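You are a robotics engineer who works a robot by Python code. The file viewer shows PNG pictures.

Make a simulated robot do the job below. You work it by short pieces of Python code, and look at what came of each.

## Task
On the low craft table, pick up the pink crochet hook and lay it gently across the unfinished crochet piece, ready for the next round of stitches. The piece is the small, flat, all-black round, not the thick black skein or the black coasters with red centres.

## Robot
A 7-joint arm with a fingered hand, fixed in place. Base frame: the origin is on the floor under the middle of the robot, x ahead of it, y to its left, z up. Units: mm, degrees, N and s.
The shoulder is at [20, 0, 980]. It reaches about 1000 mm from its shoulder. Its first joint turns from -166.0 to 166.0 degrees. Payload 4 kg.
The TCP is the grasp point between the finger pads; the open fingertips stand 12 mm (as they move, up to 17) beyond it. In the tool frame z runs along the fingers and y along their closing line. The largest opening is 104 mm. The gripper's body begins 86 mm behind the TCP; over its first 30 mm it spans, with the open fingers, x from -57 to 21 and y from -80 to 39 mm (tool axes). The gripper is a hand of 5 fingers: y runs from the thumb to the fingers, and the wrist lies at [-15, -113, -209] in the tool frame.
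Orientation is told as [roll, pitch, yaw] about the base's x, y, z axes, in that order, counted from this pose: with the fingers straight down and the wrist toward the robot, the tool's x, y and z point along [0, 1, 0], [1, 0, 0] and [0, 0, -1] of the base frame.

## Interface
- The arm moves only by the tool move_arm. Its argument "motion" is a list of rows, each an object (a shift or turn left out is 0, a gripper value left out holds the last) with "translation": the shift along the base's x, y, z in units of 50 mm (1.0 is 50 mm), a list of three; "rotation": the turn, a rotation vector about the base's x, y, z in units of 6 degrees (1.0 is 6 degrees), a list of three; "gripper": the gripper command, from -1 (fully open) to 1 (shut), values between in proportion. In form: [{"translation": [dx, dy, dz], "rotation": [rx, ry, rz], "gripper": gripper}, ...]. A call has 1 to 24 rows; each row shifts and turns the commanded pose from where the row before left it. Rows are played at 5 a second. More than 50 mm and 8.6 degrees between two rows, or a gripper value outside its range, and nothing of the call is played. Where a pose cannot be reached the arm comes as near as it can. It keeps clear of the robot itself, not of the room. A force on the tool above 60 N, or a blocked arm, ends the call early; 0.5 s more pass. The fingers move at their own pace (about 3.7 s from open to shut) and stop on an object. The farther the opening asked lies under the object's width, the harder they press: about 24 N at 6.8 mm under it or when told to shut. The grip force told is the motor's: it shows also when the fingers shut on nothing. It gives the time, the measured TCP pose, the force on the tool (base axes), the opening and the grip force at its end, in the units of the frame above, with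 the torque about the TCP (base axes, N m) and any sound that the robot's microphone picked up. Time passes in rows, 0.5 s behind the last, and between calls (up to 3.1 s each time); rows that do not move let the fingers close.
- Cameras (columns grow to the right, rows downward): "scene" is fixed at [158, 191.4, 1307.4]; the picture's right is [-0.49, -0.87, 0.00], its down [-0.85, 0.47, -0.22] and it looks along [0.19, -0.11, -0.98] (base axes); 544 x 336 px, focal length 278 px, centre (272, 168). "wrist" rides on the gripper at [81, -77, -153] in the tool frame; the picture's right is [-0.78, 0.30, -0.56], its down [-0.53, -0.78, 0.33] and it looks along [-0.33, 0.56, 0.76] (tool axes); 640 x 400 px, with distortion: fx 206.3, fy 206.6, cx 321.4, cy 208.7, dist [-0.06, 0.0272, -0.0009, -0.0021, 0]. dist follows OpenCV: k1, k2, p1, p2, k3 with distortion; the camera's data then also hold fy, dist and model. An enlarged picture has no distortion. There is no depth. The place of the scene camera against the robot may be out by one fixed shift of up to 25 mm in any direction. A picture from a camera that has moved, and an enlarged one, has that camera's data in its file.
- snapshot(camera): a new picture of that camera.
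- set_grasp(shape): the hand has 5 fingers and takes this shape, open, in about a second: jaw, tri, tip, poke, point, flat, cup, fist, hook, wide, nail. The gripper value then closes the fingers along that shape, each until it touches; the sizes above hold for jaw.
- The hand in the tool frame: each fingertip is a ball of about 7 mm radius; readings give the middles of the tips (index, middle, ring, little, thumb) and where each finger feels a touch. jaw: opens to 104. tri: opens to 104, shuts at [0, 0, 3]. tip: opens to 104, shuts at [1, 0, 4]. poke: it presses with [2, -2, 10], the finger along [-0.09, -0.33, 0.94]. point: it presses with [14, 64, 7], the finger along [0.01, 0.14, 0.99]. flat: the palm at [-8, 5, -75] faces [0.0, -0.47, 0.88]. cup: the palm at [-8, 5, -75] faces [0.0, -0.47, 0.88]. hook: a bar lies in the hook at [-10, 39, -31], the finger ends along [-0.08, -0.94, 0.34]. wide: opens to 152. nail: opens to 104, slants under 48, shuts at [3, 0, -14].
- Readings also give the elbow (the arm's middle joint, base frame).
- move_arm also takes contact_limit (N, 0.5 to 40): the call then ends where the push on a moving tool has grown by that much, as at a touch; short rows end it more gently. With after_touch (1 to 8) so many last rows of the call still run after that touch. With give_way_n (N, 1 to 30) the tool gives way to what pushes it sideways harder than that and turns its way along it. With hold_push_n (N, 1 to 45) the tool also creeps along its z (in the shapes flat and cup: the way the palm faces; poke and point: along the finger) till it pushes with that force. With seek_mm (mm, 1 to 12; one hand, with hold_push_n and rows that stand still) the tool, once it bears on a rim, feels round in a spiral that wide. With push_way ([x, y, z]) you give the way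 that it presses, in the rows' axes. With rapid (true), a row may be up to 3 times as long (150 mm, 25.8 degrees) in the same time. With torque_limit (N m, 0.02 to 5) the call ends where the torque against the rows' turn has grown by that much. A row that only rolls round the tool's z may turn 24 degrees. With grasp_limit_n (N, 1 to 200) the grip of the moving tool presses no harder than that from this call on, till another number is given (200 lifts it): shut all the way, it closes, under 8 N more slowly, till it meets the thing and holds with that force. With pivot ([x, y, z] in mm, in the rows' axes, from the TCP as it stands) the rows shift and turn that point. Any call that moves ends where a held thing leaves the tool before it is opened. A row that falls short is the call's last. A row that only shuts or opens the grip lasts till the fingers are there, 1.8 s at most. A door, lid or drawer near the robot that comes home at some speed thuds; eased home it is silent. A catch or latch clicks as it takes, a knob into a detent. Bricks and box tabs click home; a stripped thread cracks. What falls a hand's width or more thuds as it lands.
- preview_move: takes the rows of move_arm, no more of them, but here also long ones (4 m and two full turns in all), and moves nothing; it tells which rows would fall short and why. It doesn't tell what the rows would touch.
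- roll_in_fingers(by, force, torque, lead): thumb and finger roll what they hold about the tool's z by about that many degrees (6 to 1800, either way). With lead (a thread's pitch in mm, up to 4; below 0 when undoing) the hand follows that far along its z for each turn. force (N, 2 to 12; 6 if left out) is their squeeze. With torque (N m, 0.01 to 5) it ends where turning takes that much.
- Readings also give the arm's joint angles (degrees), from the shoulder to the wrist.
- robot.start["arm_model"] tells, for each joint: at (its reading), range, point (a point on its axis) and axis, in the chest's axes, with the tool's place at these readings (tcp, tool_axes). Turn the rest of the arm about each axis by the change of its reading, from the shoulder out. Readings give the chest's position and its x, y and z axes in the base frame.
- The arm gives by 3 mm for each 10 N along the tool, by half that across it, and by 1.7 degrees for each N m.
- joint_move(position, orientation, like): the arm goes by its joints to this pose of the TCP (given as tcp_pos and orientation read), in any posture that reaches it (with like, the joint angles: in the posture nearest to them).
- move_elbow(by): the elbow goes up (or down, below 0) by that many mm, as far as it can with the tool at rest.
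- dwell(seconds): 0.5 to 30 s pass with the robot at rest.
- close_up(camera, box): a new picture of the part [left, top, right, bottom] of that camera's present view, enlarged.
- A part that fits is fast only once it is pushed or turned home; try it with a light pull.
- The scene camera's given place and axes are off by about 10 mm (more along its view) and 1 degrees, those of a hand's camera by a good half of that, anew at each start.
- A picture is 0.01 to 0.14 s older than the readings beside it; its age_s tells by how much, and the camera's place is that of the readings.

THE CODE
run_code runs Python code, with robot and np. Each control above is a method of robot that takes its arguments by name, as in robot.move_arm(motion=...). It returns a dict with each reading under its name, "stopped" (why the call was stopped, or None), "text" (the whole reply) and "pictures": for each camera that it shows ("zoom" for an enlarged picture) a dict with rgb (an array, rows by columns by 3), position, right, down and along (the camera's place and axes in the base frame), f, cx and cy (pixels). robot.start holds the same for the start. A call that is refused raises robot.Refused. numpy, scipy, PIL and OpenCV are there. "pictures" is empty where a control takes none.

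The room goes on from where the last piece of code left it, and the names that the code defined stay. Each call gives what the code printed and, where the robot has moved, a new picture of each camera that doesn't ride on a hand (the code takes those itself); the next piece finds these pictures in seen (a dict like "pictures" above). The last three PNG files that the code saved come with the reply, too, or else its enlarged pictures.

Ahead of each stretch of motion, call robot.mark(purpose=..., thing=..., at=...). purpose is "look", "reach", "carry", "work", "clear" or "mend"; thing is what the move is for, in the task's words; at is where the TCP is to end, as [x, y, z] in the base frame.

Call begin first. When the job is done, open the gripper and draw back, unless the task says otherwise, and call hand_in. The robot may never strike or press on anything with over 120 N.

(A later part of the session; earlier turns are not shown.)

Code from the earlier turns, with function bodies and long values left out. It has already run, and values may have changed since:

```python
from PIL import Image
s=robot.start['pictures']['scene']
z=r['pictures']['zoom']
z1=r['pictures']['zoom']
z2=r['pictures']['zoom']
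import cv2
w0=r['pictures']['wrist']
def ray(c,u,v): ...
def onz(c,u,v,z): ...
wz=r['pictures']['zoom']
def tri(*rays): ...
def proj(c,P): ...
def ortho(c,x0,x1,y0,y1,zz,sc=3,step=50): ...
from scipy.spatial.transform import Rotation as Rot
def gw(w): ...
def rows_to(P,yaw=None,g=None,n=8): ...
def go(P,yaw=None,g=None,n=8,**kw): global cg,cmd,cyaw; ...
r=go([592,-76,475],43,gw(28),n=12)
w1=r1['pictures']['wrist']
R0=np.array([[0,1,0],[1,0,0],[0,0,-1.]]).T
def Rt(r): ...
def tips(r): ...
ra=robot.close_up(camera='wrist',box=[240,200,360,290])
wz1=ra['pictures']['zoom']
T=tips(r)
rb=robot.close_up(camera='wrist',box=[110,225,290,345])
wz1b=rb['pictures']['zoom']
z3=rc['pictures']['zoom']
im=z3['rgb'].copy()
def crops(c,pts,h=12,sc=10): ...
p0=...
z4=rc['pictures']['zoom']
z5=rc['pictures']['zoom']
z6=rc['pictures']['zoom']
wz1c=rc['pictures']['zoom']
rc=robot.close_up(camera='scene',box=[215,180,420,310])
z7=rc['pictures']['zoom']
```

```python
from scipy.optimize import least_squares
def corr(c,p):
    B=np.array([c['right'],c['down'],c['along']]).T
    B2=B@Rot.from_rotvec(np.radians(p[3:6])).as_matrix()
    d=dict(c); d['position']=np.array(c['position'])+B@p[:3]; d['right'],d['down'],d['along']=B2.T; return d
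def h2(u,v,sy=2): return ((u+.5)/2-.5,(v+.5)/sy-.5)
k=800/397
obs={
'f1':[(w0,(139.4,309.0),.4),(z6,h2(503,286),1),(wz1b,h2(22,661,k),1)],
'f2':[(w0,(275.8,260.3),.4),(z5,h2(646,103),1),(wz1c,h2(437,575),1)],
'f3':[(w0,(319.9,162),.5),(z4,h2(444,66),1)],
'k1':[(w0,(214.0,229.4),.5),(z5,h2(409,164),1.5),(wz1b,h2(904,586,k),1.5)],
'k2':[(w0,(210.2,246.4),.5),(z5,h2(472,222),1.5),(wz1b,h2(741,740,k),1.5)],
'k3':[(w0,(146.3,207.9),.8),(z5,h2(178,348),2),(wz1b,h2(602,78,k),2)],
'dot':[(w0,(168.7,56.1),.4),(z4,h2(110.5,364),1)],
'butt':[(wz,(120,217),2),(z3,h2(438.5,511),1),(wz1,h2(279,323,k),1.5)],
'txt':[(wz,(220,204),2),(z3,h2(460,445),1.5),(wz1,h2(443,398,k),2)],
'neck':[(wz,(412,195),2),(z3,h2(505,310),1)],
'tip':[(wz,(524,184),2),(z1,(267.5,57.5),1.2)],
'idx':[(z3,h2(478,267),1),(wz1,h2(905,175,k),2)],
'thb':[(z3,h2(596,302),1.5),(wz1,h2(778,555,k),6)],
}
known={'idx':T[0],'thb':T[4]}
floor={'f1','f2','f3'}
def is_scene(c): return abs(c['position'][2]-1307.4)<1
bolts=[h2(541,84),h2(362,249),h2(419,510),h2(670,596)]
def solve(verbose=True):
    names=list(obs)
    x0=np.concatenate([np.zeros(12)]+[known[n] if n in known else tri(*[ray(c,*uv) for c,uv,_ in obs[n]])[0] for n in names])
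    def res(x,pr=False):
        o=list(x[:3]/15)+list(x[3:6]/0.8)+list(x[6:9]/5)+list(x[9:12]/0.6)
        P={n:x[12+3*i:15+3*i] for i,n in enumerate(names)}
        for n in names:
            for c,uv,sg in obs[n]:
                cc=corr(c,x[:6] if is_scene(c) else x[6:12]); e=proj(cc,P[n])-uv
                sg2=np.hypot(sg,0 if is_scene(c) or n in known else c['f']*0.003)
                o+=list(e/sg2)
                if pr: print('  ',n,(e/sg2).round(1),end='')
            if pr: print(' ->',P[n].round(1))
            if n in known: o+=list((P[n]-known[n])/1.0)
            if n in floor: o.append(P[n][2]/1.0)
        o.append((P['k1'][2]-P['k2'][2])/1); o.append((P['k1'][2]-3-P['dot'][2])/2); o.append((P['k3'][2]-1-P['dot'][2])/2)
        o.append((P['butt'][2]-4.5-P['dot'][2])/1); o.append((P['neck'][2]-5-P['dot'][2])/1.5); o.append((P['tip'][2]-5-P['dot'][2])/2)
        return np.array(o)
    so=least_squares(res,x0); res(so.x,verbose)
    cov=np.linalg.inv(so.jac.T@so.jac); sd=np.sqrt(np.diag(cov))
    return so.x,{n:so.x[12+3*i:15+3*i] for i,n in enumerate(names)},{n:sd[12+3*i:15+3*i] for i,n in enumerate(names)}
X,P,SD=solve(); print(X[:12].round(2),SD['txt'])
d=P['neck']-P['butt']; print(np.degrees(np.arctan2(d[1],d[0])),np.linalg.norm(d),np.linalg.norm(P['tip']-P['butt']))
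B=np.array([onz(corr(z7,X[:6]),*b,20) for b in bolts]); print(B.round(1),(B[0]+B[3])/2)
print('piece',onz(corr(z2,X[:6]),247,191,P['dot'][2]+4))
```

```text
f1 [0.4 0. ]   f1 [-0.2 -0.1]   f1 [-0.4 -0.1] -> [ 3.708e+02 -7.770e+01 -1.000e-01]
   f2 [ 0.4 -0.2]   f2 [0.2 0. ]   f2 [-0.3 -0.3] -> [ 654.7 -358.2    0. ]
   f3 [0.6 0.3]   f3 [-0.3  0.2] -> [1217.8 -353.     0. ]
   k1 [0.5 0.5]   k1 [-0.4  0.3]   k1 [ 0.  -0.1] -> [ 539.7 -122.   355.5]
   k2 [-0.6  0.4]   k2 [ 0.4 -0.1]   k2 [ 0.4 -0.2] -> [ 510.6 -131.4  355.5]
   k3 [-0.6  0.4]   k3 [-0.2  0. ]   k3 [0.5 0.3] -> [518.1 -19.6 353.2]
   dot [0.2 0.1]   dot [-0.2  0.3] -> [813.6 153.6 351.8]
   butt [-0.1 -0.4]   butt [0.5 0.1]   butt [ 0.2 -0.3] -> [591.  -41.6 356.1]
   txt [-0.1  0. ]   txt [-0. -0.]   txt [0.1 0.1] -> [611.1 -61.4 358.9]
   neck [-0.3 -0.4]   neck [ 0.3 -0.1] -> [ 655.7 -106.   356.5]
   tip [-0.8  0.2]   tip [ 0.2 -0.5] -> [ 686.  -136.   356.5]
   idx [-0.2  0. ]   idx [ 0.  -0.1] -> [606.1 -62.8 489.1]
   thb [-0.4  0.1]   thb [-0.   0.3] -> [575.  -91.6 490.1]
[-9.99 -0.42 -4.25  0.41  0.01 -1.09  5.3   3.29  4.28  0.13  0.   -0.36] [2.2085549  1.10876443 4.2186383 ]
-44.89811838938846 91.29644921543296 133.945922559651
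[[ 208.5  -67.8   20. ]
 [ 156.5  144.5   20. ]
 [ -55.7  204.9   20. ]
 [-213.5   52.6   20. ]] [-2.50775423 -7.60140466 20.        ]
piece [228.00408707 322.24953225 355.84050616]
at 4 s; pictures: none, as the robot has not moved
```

```python
robot.mark(purpose='reach',thing='pink crochet hook',at=[632,-82,346])
r=go([631,-80.5,374],45,gw(24),n=8)
T2=tips(r); print(T2.round(1))
ra=robot.close_up(camera='wrist',box=[250,190,380,290]); wz2=ra['pictures']['zoom']
im=wz2['rgb'].copy(); cc=corr(wz2,X[6:12])
for t,rad in ((T2[0],7),(T2[4],7),(P['butt'],4.5),(P['txt'],1),(P['neck'],1),(P['tip'],1)):
    u,v=proj(cc,t); dd=(t-cc['position'])@cc['along']; cv2.circle(im,(int(round(u)),int(round(v))),int(rad*cc['f']/dd),(0,255,0),1); print(round(u*2),round(v*k))
Image.fromarray(im).resize((1280,800),Image.LANCZOS).save('a.png')
rc=robot.close_up(camera='scene',box=[240,50,330,106]); z8=rc['pictures']['zoom']; im=z8['rgb'].copy(); cc=corr(z8,X[:6])
for t in (T2[0],T2[4]):
    u,v=proj(cc,t); dd=(t-cc['position'])@cc['along']; cv2.circle(im,(int(round(u)),int(round(v))),int(7*cc['f']/dd),(255,0,0),1); print(u*2,v*2)
Image.fromarray(im).resize((1088,672),Image.LANCZOS).save('b.png')
```

```text
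time: 6.0
tcp_pos: [633.6, -79.6, 373.0]
orientation: [0.2, 0.0, 44.7]
wrist_force: [0.8, 0.4, 0.7]
torque: [-0.02, 0.0, 0.0]
gripper_width: 24.8
grasp_force: 0.1
shape: nail
fingertips: [[3.2, 19.1, -13.5], [-9.4, -3.6, -47.3], [-24.7, -6.8, -56.4], [-36.5, -7.5, -61.8], [2.3, -20.2, -15.4]]
joint angles: [42.6, 115.0, 59.6, 47.8, -43.7, 26.6, -70.3]
elbow: [270.7, -233.8, 820.5]
joints allow a turn about the tool's z of: [70.0, -30.0]
chest position: [0.2, -0.9, 980.0]
chest axes: [[1.0, 0.0, 0.0], [0.0, 1.0, 0.0], [0.0, 0.0, 1.0]]
[[ 645.   -63.9  386.5]
 [ 637.8  -88.9  420.3]
 [ 646.3 -102.1  429.3]
 [ 654.1 -111.   434.7]
 [ 617.7  -92.2  388.4]]
747 236
652 562
139 227
371 350
786 604
1026 743
395.21562435106205 358.90366755039486
518.5390118886083 387.6078527598943
at 6 s; pictures: scene, a.png, b.png
```

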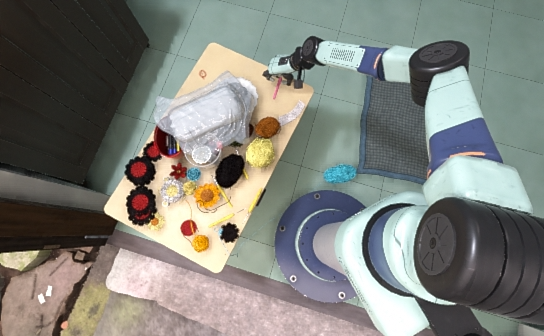

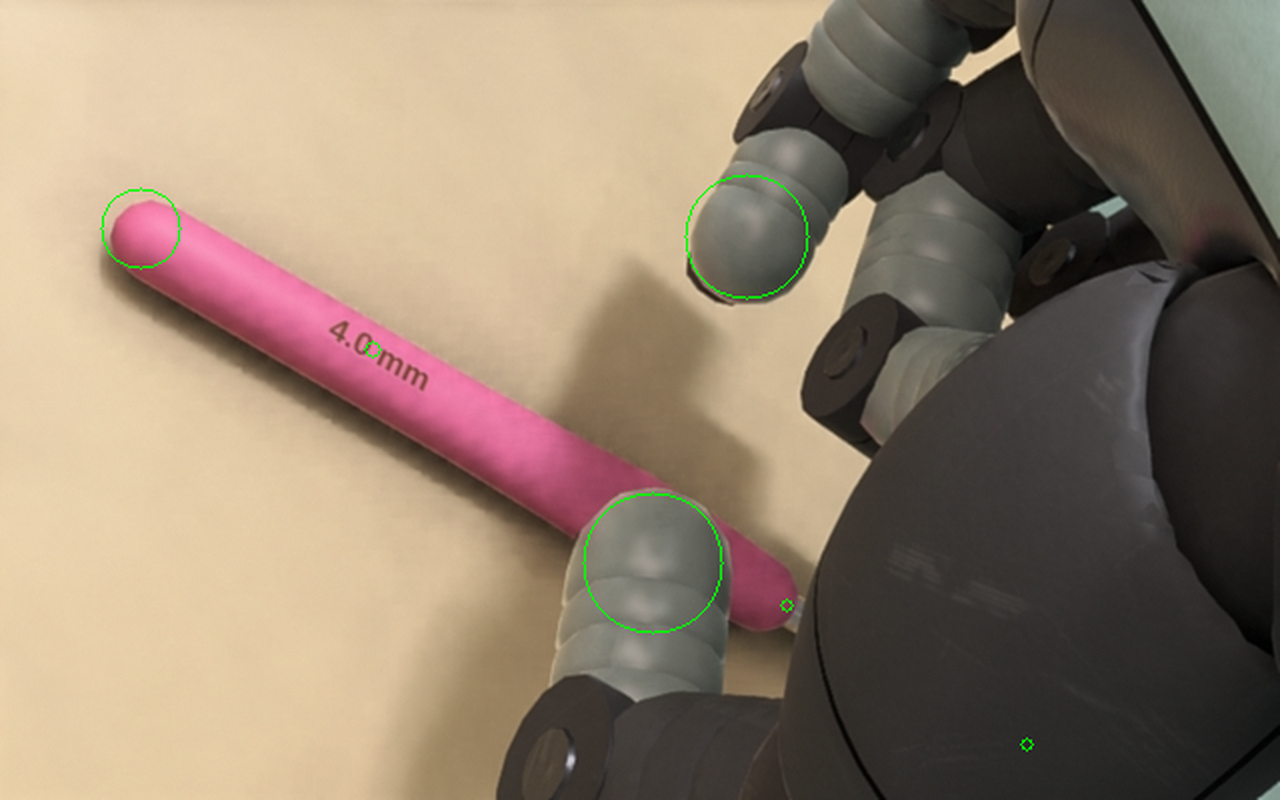

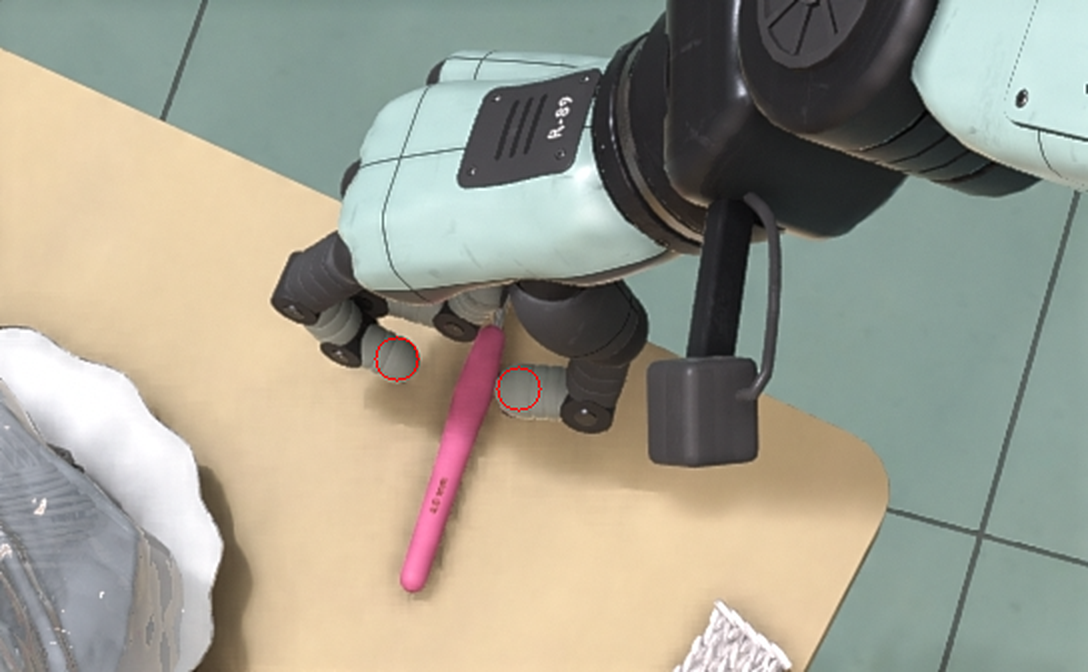

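```python
obs['butt'].append((wz2,h2(146,235,k),1.5)); obs['txt'].append((wz2,h2(378,354,k),2)); obs['neck'].append((wz2,h2(786,609,k),3))
obs['idx2']=[(z8,h2(396,359),1),(wz2,h2(751,242,k),2)]; obs['thb2']=[(z8,h2(518,389),1.5),(wz2,h2(653,560,k),4)]
known['idx2']=T2[0]; known['thb2']=T2[4]
X,P,SD=solve(False); print(X[:12].round(2)); print({n:P[n].round(1) for n in ('butt','neck','tip','dot')})
ax=P['neck']-P['butt']; ax[2]=0; ax/=np.linalg.norm(ax)
G=P['butt']+57*ax; mid=(T2[0]+T2[4])/2; dl=(G-mid)[:2]; print(G,dl)
assert np.linalg.norm(dl)<7
rows=[{'translation':[dl[0]/100,dl[1]/100,-5/50]}]*2+[{'translation':[0,0,-5/50]}]*2+[{'translation':[0,0,-3/50]}]+[{'translation':[0,0,-1.5/50]}]*9
r=robot.move_arm(motion=rows,contact_limit=2.5); print(r['text']); T3=tips(r); print(T3.round(1))
ra=robot.close_up(camera='wrist',box=[250,180,390,290]); wz3=ra['pictures']['zoom']; Image.fromarray(wz3['rgb']).resize((1280,800),Image.LANCZOS).save('a.png')
rc=robot.close_up(camera='scene',box=[240,50,330,106]); z9=rc['pictures']['zoom']; Image.fromarray(z9['rgb']).resize((1088,672),Image.LANCZOS).save('b.png')
```

```text
[-12.34   1.22  -4.07   0.5    0.13  -1.     4.75   2.71   3.65   0.02
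   0.14  -0.37]
{'butt': array([591.4, -41.9, 355.6]), 'neck': array([ 656. , -106.6,  356. ]), 'tip': array([ 686.4, -136.6,  356.1]), 'dot': array([814.1, 153. , 351.3])}
[631.67312225 -82.27377182 355.55703583] [ 0.36290644 -4.20573871]
time: 9.2
tcp_pos: [632.9, -84.0, 343.2]
orientation: [0.1, -0.1, 45.2]
wrist_force: [-0.4, 0.2, 2.1]
torque: [0.02, -0.02, -0.02]
gripper_width: 24.3
grasp_force: 0.0
shape: nail
fingertips: [[1.8, 19.4, -14.4], [-9.4, -3.6, -47.3], [-24.7, -6.8, -56.4], [-36.5, -7.5, -61.8], [2.3, -20.2, -15.4]]
touch: [[5.9, 15.5, -6.9], -, -, -, -]
joint angles: [39.2, 118.0, 58.4, 39.9, -33.8, 28.2, -80.4]
elbow: [280.0, -213.0, 800.9]
joints allow a turn about the tool's z of: [80.0, -20.0]
chest position: [0.2, -0.9, 980.0]
chest axes: [[1.0, 0.0, 0.0], [0.0, 1.0, 0.0], [0.0, 0.0, 1.0]]
stopped in row 13: the force on the tool changed by as much as was asked; the commanded pose now lies on the row's line, as far along as the tool got
[[ 645.3  -69.   357.6]
 [ 637.   -93.3  390.5]
 [ 645.6 -106.4  399.5]
 [ 653.5 -115.2  404.9]
 [ 617.   -96.8  358.6]]
at 9 s; pictures: scene, a.png, b.png
```

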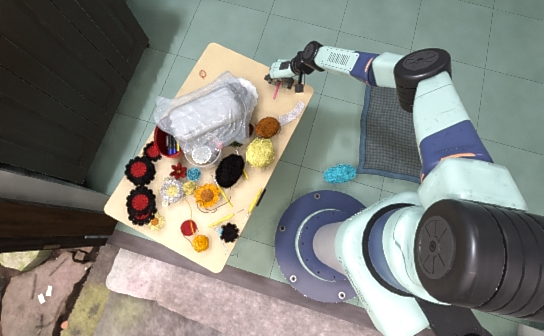

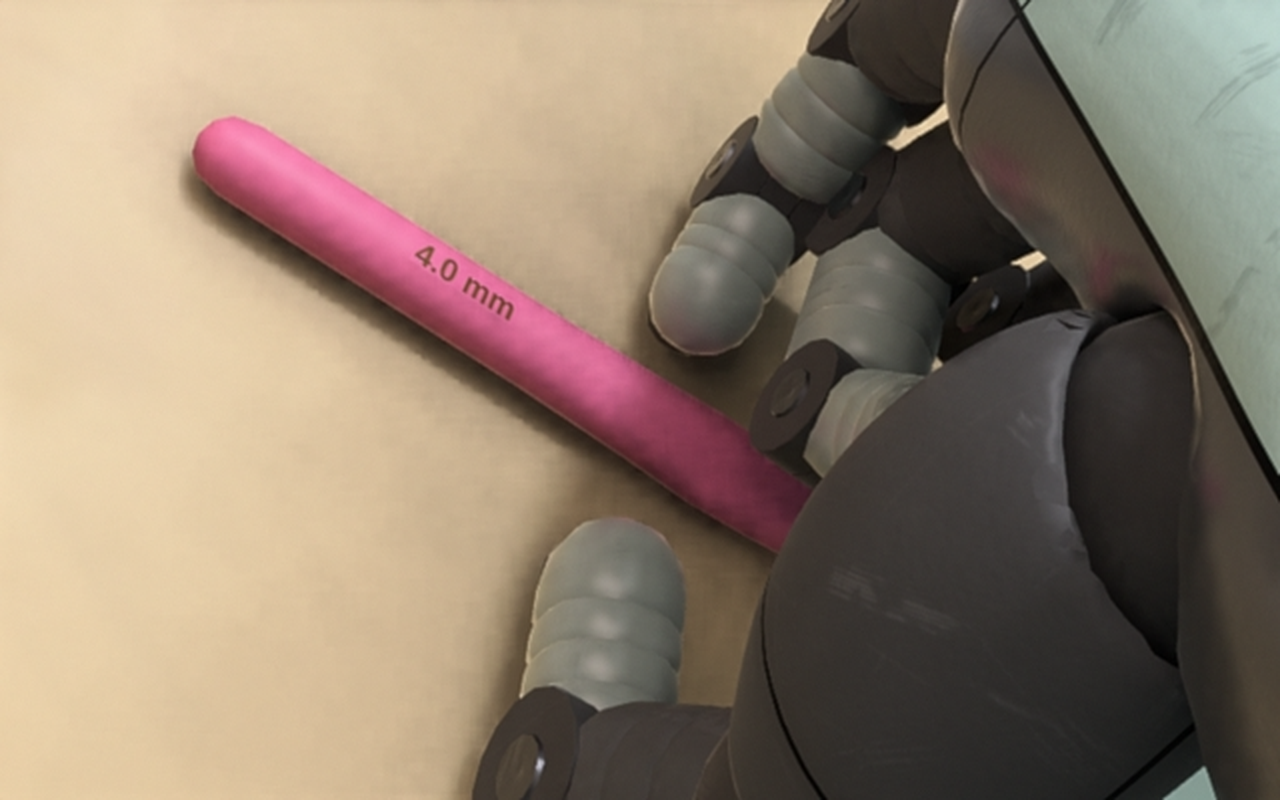

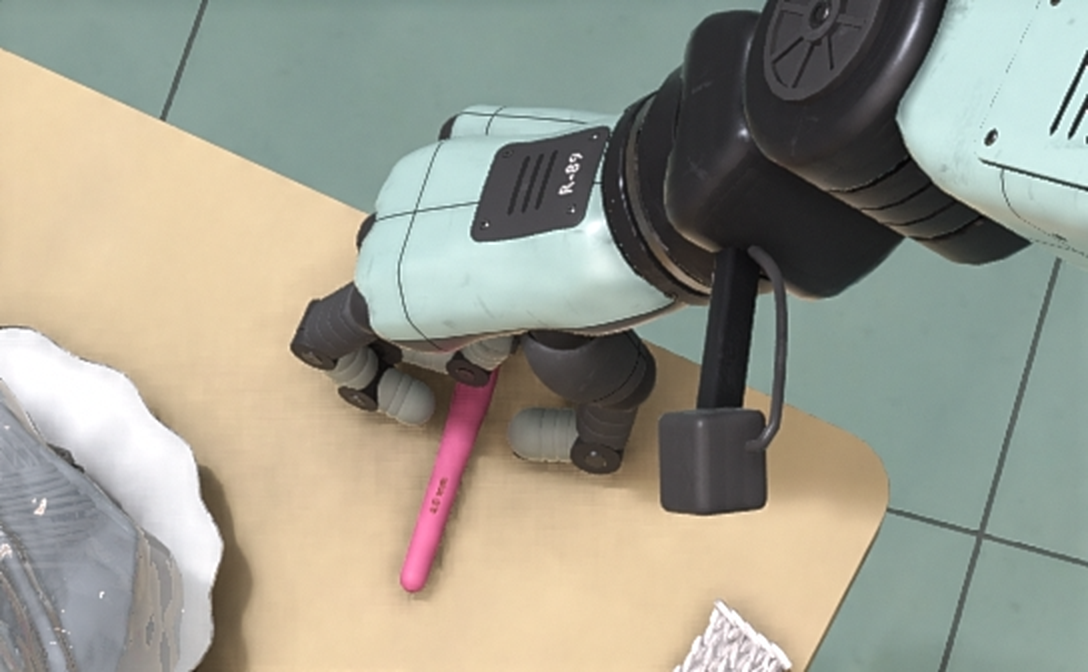

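```python
r=robot.move_arm(motion=[{'gripper':1},{'gripper':1}],grasp_limit_n=5,hold_push_n=3); print(r['text']); cg=1.0
def look(wb=[250,180,390,290],sb=[240,50,330,106]):
    a=robot.close_up(camera='wrist',box=wb)['pictures']['zoom']; Image.fromarray(a['rgb']).resize((2*a['rgb'].shape[1],2*a['rgb'].shape[0]),Image.LANCZOS).save('a.png')
    b=robot.close_up(camera='scene',box=sb)['pictures']['zoom']; Image.fromarray(b['rgb']).resize((1088,672),Image.LANCZOS).save('b.png')
    return a,b
wz4,z10=look()
```

```text
time: 11.2
tcp_pos: [633.0, -84.0, 343.2]
orientation: [0.2, -0.1, 45.2]
wrist_force: [-0.9, 0.5, 4.2]
mean force: [-0.05, 0.47, 2.41]
torque: [0.07, 0.0, 0.03]
gripper_width: 4.5
grasp_force: 5.1
shape: nail
fingertips: [[4.0, 6.9, -13.3], [-8.9, -4.8, -55.2], [-24.9, -6.9, -63.7], [-37.0, -6.9, -68.0], [2.5, -13.0, -16.2]]
touch: [[4.6, 4.7, -11.2], -, -, -, [3.8, -7.2, -11.9]]
joint angles: [39.2, 118.0, 58.4, 39.8, -33.8, 28.3, -80.4]
elbow: [280.0, -213.0, 800.9]
joints allow a turn about the tool's z of: [80.0, -20.0]
chest position: [0.1, -0.9, 980.0]
chest axes: [[1.0, 0.0, 0.0001], [0.0, 1.0, 0.0], [-0.0001, 0.0, 1.0]]
at 11 s; pictures: scene, a.png, b.png
```

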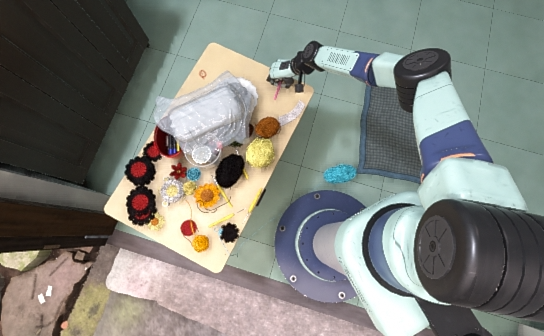

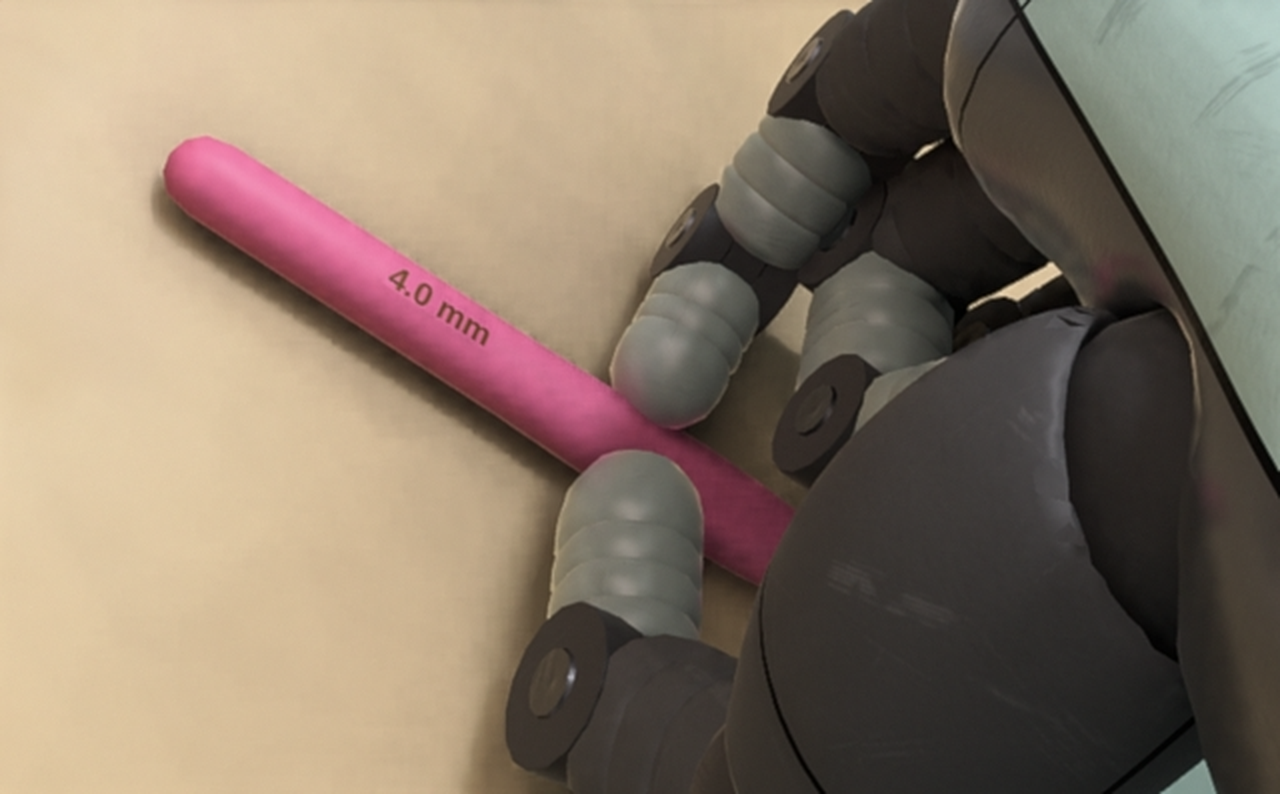

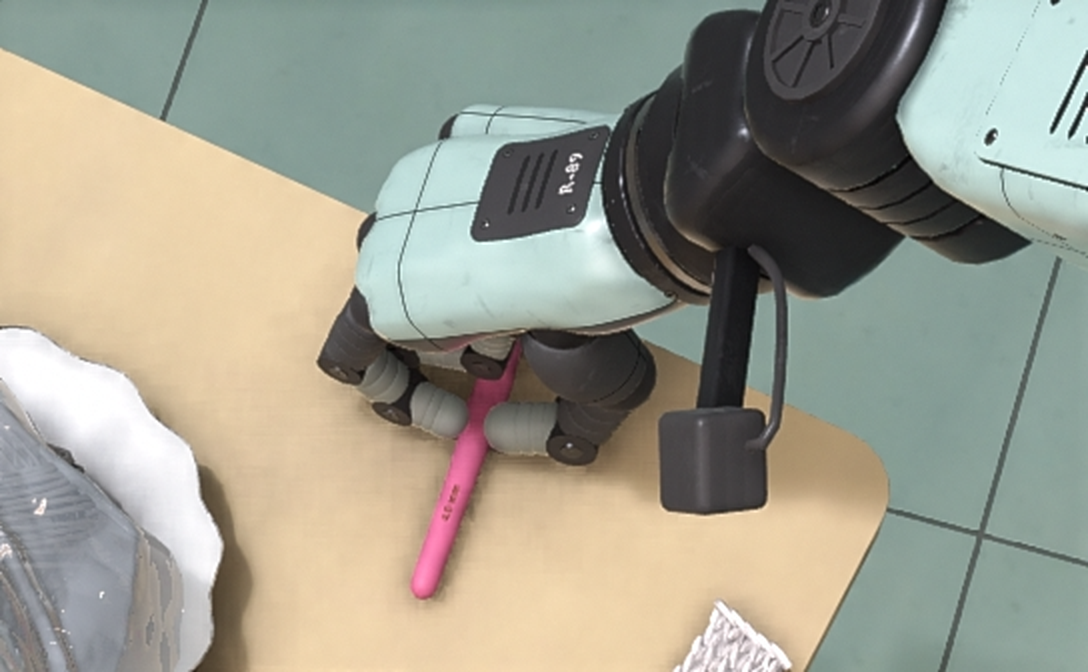

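```python
rg=r
pc=onz(corr(z2,X[:6]),247,191,355); print('piece',pc)
robot.mark(purpose='carry',thing='pink crochet hook',at=[float(round(pc[0])),float(round(pc[1])),349])
r=robot.move_arm(motion=[{'translation':[0,0,8/50]}]*6); print(r['text'])
wz5,z11=look(sb=[240,45,330,101])
```

```text
piece [228.63238172 322.85568492 355.        ]
time: 12.9
tcp_pos: [634.4, -84.7, 389.0]
orientation: [0.0, 0.0, 45.2]
wrist_force: [0.8, -0.5, 0.8]
torque: [-0.02, 0.0, 0.0]
gripper_width: 3.7
grasp_force: 4.8
shape: nail
fingertips: [[4.1, 6.7, -12.6], [-8.8, -3.0, -57.3], [-25.3, -5.2, -63.7], [-36.4, -5.9, -69.0], [2.6, -12.5, -14.8]]
touch: [[2.5, 2.5, -8.1], -, -, -, [3.2, -6.9, -9.2]]
joint angles: [42.2, 110.7, 53.7, 50.3, -34.1, 25.2, -73.9]
elbow: [283.3, -240.4, 845.0]
joints allow a turn about the tool's z of: [80.0, -40.0]
chest position: [0.2, -0.9, 980.0]
chest axes: [[1.0, 0.0, 0.0], [0.0, 1.0, 0.0], [0.0, 0.0, 1.0]]
at 13 s; pictures: scene, a.png, b.png
```

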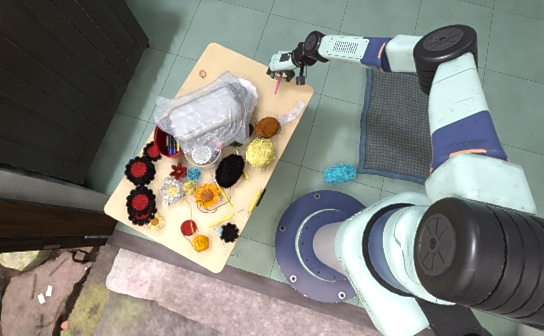

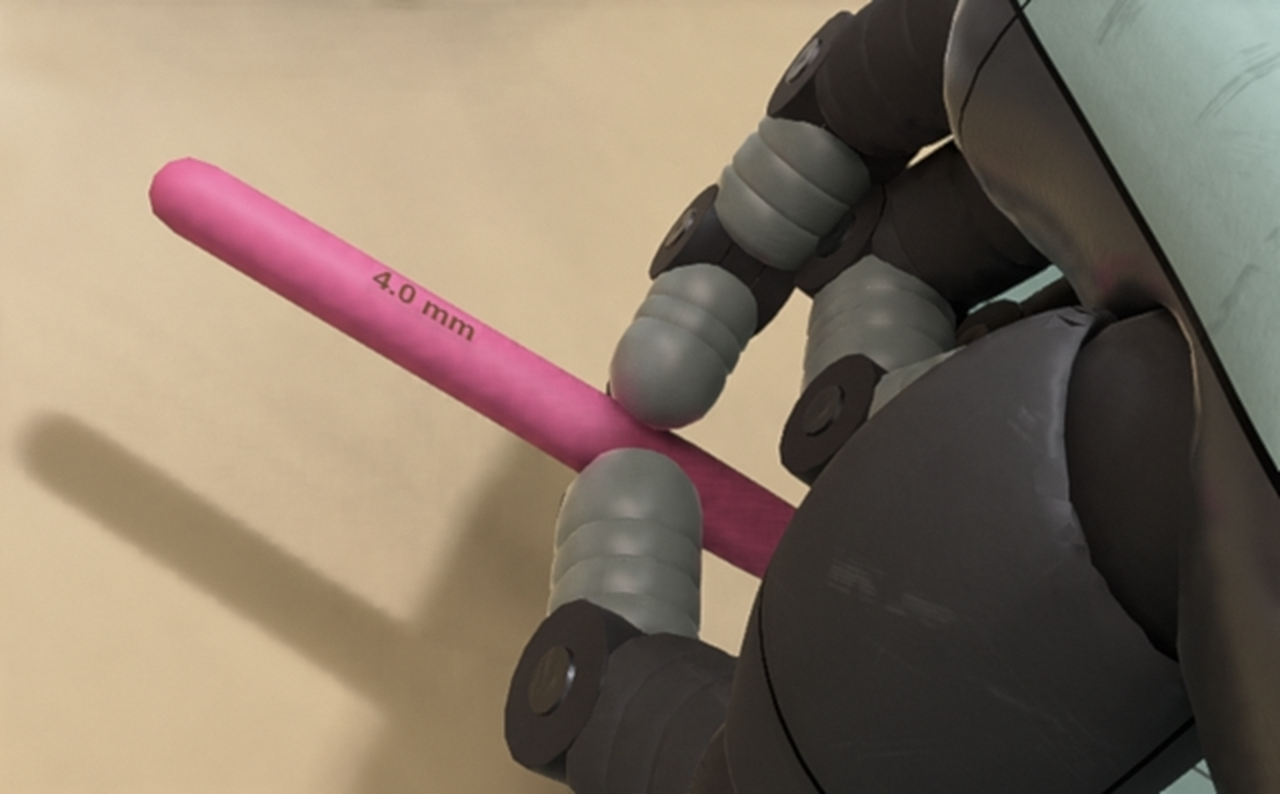

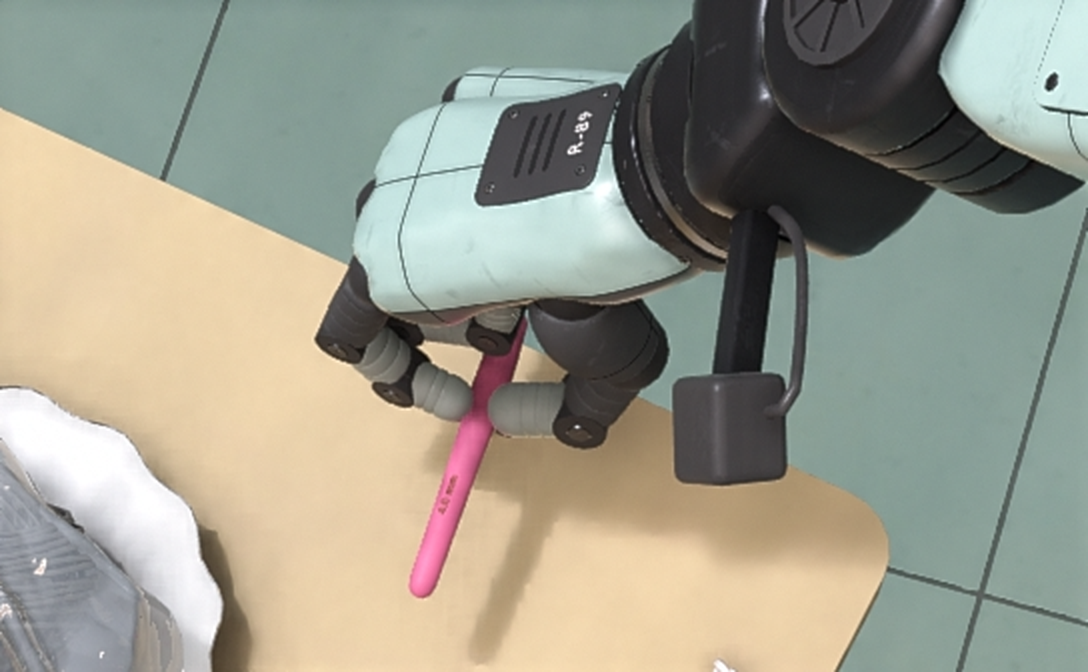

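```python
S=lambda c:corr(c,X[:6]); W=lambda c:corr(c,X[6:12])
print('orange',tri(ray(W(w1),148,189),ray(W(w0),75,193),ray(S(z),346,125)))
print('yellow',tri(ray(W(w1),30,125),ray(S(z),336,159)))
print('bag corner',tri(ray(W(w1),88,80),ray(S(z),316,146)))
b,e=tri(ray(W(wz5),*h2(188,194)),ray(S(z11),*h2(421.5,586))); t,e2=tri(ray(W(wz5),*h2(424,305)),ray(S(z11),*h2(448,494)))
print(b,e,Rt(r).T@(b-r['tcp_pos']),Rt(r).T@(t-r['tcp_pos']),e2)
im=ortho(S(z),100,900,-200,700,351,1,100)
from scipy.interpolate import CubicSpline
cmd=np.array([633.5,-84.3,390.]); cyaw=45.
wp=np.array([cmd,[590,-72,460],[480,0,505],[360,125,505],[265,262,465],[232,321,400]])
sl=np.r_[0,np.cumsum(np.linalg.norm(np.diff(wp,axis=0),axis=1))]; cs=CubicSpline(sl,wp,bc_type='natural')
n=24; tt=np.linspace(0,1,n+1); e=0.8*(3*tt**2-2*tt**3)+0.2*tt; pts=cs(e*sl[-1]); YAW=27.
rows=[{'translation':list((pts[i+1]-pts[i])/50),'rotation':[0,0,(YAW-cyaw)*(e[i+1]-e[i])/6]} for i in range(n)]
print(np.linalg.norm(np.diff(pts,axis=0),axis=1).max())
for p in pts: cv2.circle(im,(int(700-p[1]),int(900-p[0])),3,(255,0,0),-1)
Image.fromarray(im).save('a.png')
im=ortho(S(z2),110,410,170,470,354,3)
hd=np.radians(YAW-90); u=np.array([np.cos(hd),np.sin(hd),0]); A=pc-60*u; Bq=pc+78*u
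cv2.line(im,(int((470-A[1])*3),int((410-A[0])*3)),(int((470-Bq[1])*3),int((410-Bq[0])*3)),(255,80,160),8); Image.fromarray(im).save('b.png')
pv=robot.preview_move(motion=rows); print(pv['text'])
pv=robot.preview_move(motion=rows[:22]+[{'translation':list((pts[24]-pts[22])/50)},{'translation':[0,0,-1.2]}]); print(pv['text'])
```

```text
orange (array([489.2,  36.7, 384. ]), [3.6, 2.2, 2.4])
yellow (array([423.4, 107. , 372.8]), [2.4, 2.4])
bag corner (array([468.6, 138.8, 403.7]), [1.0, 1.0])
[589.9 -43.4 390.9] [0.1, 0.1] [60.67729065 -2.05095092 -1.9       ] [33.45409225 -2.21668931 -9.8       ] [0.1, 0.1]
38.592527299025555
every row is in reach
fingertips at the last pose, as now bent (base frame): [[236.0, 327.0, 413.0], [233.0, 311.0, 457.0], [238.0, 296.0, 464.0], [243.0, 285.0, 469.0], [219.0, 318.0, 415.0]]
every row is in reach
fingertips at the last pose, as now bent (base frame): [[236.0, 327.0, 353.0], [233.0, 311.0, 397.0], [239.0, 296.0, 404.0], [243.0, 285.0, 409.0], [219.0, 317.0, 355.0]]
at 13 s; pictures: scene, a.png, b.png
```

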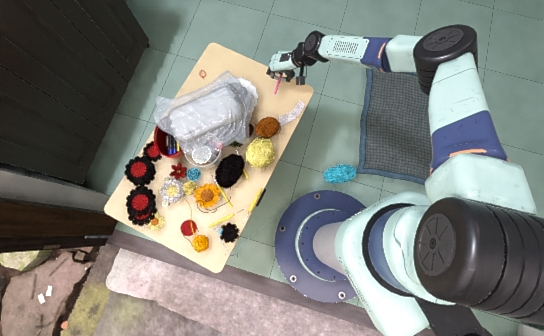

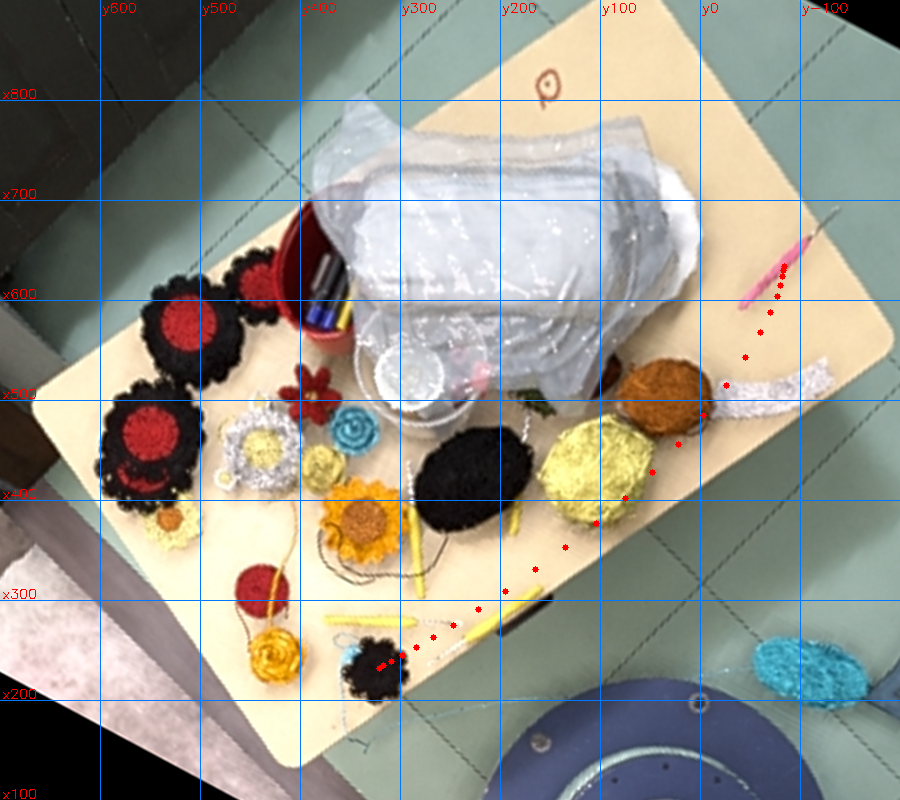

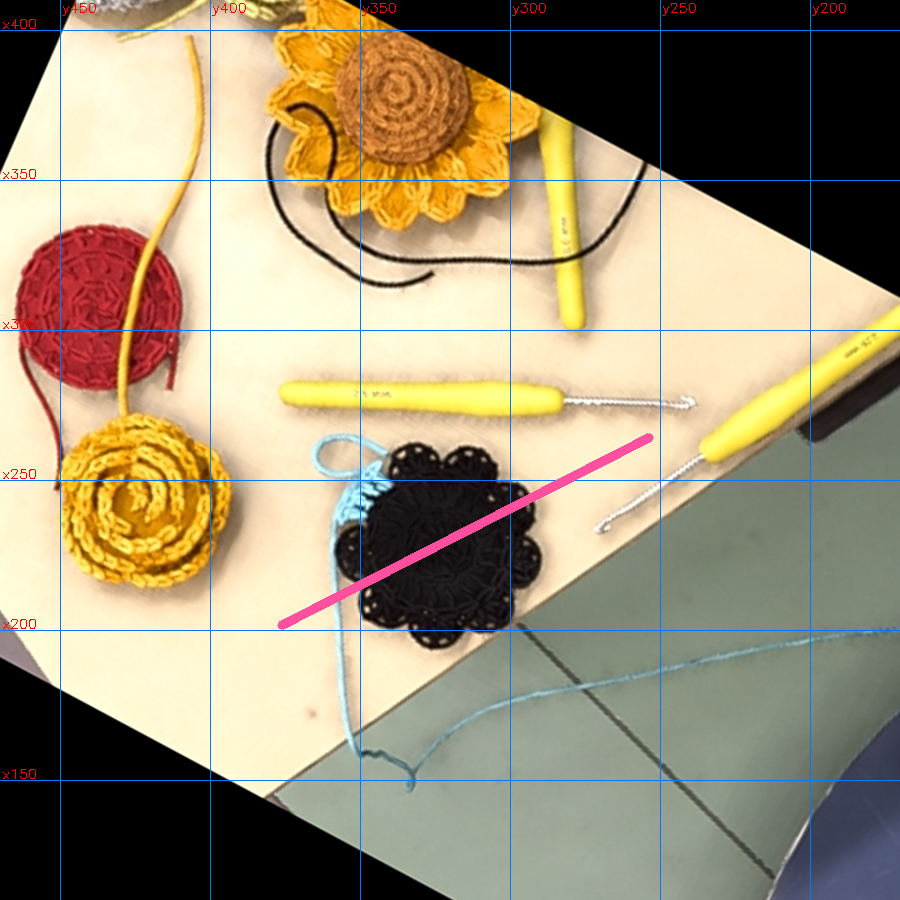

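```python
r=robot.move_arm(motion=rows); print(r['text']); cmd=pts[-1].copy(); cyaw=YAW
wz6,z12=look(wb=[230,170,410,320],sb=[185,200,285,262])
w6=robot.snapshot(camera='wrist')['pictures']['wrist']; Image.fromarray(w6['rgb']).resize((1280,800),Image.LANCZOS).save('c.png')
print(proj(W(wz6),pc)*2)
```

```text
time: 18.3
tcp_pos: [229.7, 319.9, 401.5]
orientation: [0.1, 0.1, 27.1]
wrist_force: [0.3, -1.0, 0.0]
torque: [0.0, 0.0, 0.02]
gripper_width: 3.8
grasp_force: 4.6
shape: nail
fingertips: [[3.7, 6.5, -13.6], [-8.8, -3.0, -57.3], [-25.3, -5.2, -63.7], [-36.4, -5.9, -69.0], [1.9, -12.5, -15.3]]
touch: [[-0.1, 2.3, -9.6], -, -, -, [3.5, -7.3, -10.4]]
joint angles: [-17.9, 105.9, 34.3, 104.9, 16.1, -70.5, -40.4]
elbow: [367.2, 110.3, 870.5]
joints allow a turn about the tool's z of: [270.0, -270.0]
chest position: [0.2, -0.9, 980.0]
chest axes: [[1.0, 0.0, 0.0], [0.0, 1.0, 0.0], [0.0, 0.0, 1.0]]
[486.14185128 422.3627513 ]
at 18 s; pictures: scene, a.png, b.png, c.png
```

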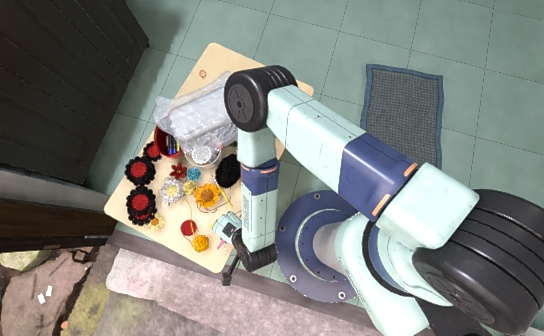

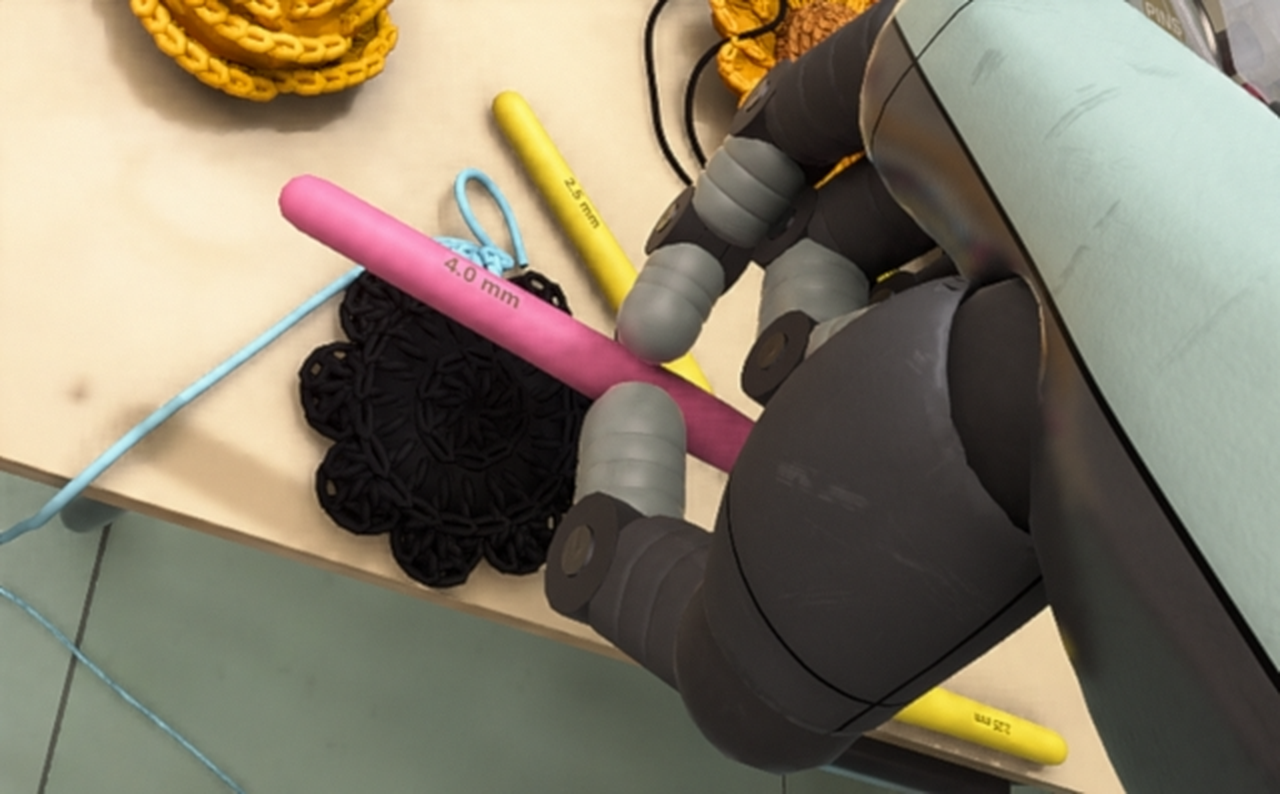

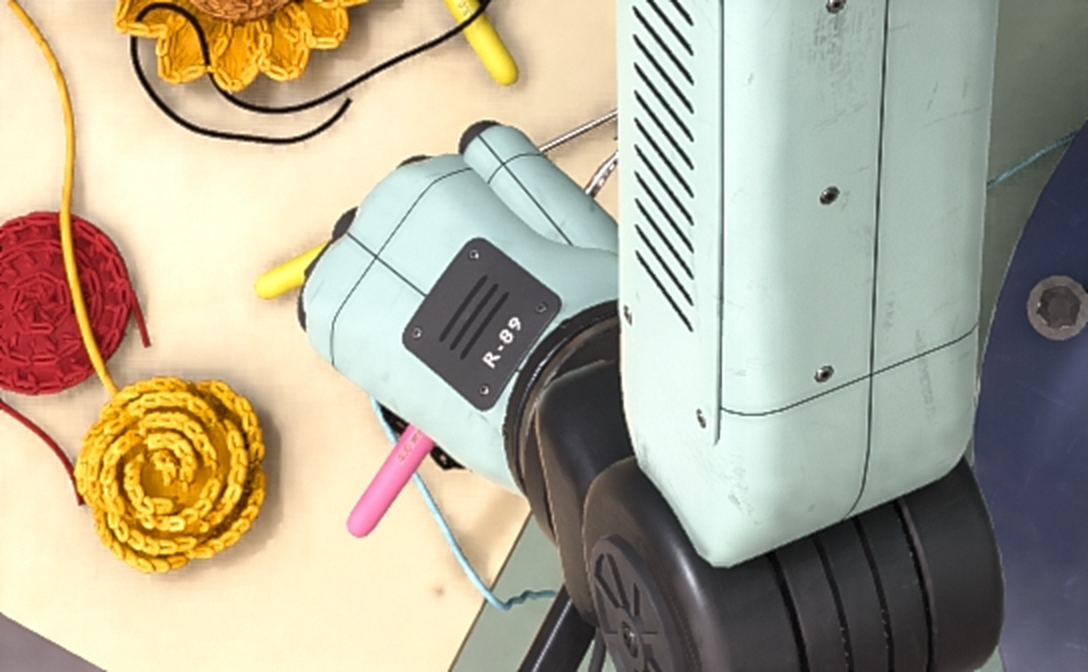

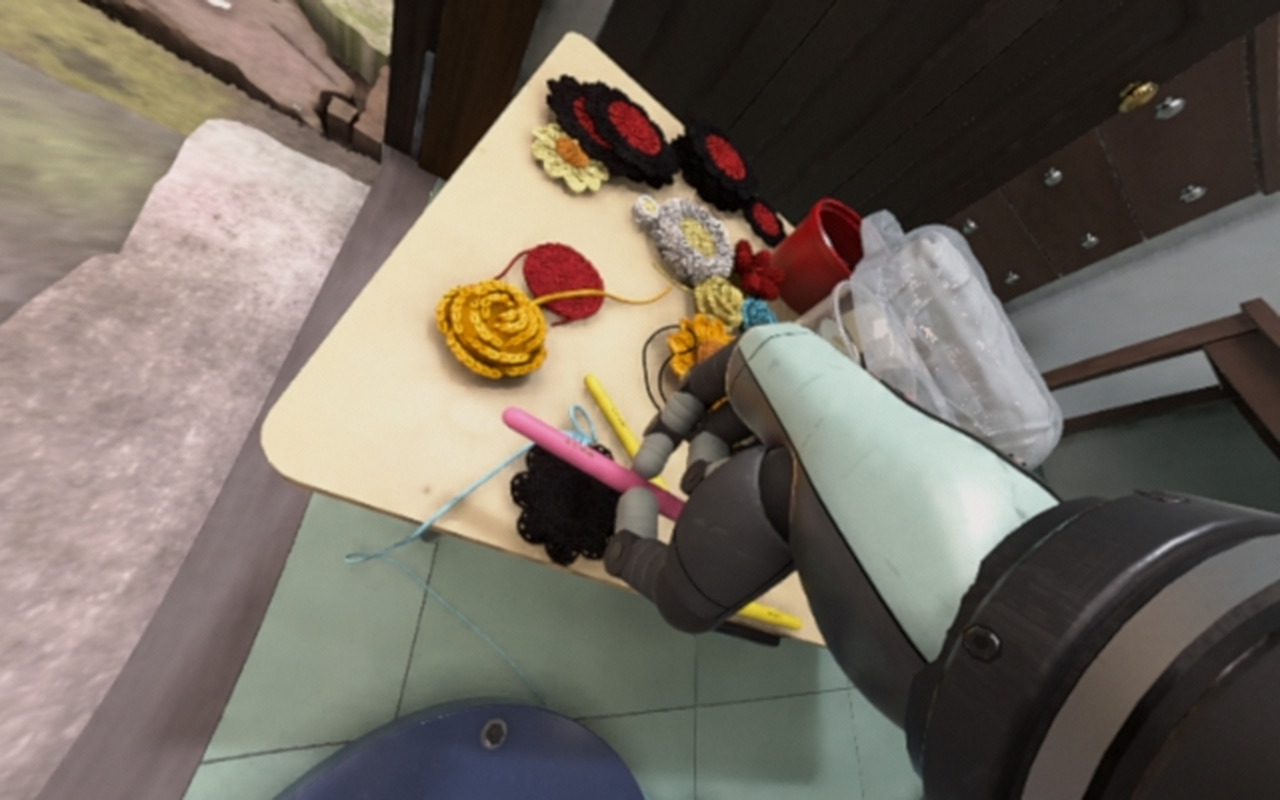

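```python
obs['spot']=[(wz6,h2(78,390),1.5),(z12,h2(439,592),1)]
obs['ybutt']=[(wz6,h2(509,108),1.5),(z12,h2(266,288),1)]
obs['pc']=[(wz6,h2(476,410),2.5),(z2,(247,191),1)]
obs['pbutt']=[(wz6,h2(307,201),1.5),(z12,h2(361,524),1)]
obs['ptxt']=[(wz6,h2(460,270),2),(z12,h2(406,455),1.5)]
obs['y2butt']=[(wz6,h2(1048,746),1.5),(z6,h2(68,531),1)]
X,P,SD=solve(True); print(X[:12].round(2))
for n in ('pbutt','ptxt'): print(n,Rt(r).T@(P[n]-r['tcp_pos']))
# steel shaft: cut the scene ray with the hook's vertical plane
p,d=ray(S(z12),*h2(603,173)); nrm=Rt(r)[:,1]; q=np.array(r['tcp_pos'])-2.5*nrm
print('shaft at z 420',Rt(r).T@(onz(S(z12),*h2(603,173),420)-r['tcp_pos']))
im=ortho(W(wz6),170,290,260,400,P['pc'][2],6,20); im=(255*(im/255.)**0.5).astype(np.uint8)
cv2.circle(im,(int((400-P['pc'][1])*6),int((290-P['pc'][0])*6)),34*6,(0,255,0),1)
Image.fromarray(im).save('a.png')
```

```text
f1 [0.2 0. ]   f1 [ 0.  -0.5]   f1 [-0.6 -0.3] -> [ 3.701e+02 -7.720e+01 -2.000e-01]
   f2 [ 0.6 -0.1]   f2 [0. 0.]   f2 [-0.4 -0.1] -> [ 653.  -360.2    0. ]
   f3 [1.  0.3]   f3 [-0.4  0.4] -> [1217.6 -358.5    0. ]
   k1 [0.4 0.7]   k1 [-0.3  0.3]   k1 [ 0.2 -0.2] -> [ 539.5 -122.2  354.8]
   k2 [-0.7  0.7]   k2 [ 0.5 -0.1]   k2 [ 0.5 -0.3] -> [ 510.1 -131.6  354.8]
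   k3 [-0.9  0.6]   k3 [-0.1  0.1]   k3 [0.7 0.3] -> [518.3 -19.3 352.3]
   dot [ 0.4 -0.1]   dot [-0.1  0.4] -> [815.9 152.7 350.8]
   butt [-0.1 -0.3]   butt [0.5 0. ]   butt [ 0.5 -0.1]   butt [-0.3 -0.2] -> [591.7 -41.9 355.1]
   txt [-0.1 -0. ]   txt [-0.1 -0.2]   txt [0.4 0. ]   txt [-0.3  0. ] -> [611.6 -61.7 358.4]
   neck [-0.2 -0.3]   neck [ 0.2 -0. ]   neck [ 0.1 -0. ] -> [ 656.2 -107.   355.6]
   tip [-0.6  0.3]   tip [ 0.1 -0.5] -> [ 686.5 -137.2  355.7]
   idx [-0.1  0.2]   idx [ 0.1 -0.1] -> [606.3 -62.8 489.1]
   thb [-0.4  0.1]   thb [0.  0.3] -> [574.9 -91.5 490. ]
   idx2 [ 0.1 -0. ]   idx2 [-0.2 -0.3] -> [645.2 -64.5 386.6]
   thb2 [-0.1 -0.1]   thb2 [-0.   0.1] -> [617.6 -92.1 388.4]
   spot [0.  0.2]   spot [-0.1  0. ] -> [172.7 371.  345.8]
   ybutt [-0.1 -0.3]   ybutt [ 0.2 -0.1] -> [279.9 376.9 352.4]
   pc [-0.  -0.2]   pc [0.1 0. ] -> [229.4 326.1 353. ]
   pbutt [0.1 0.3]   pbutt [-0.3  0.1] -> [199.9 372.7 404.2]
   ptxt [0.1 0.2]   ptxt [-0.2  0. ] -> [210.7 351.6 411.1]
   y2butt [ 0.  -0.1]   y2butt [0.1 0. ] -> [310.1 162.9 352.7]
[-15.15   1.87  -7.4    0.49   0.2   -0.74   5.02   2.39   3.6   -0.11
   0.12  -0.22]
pbutt [60.57522099 -2.53710904 -2.61521707]
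ptxt [36.87630384 -2.46094616 -9.48492793]
shaft at z 420 [-60.96448916  -3.31611928 -18.60067183]
at 18 s; pictures: a.png
```

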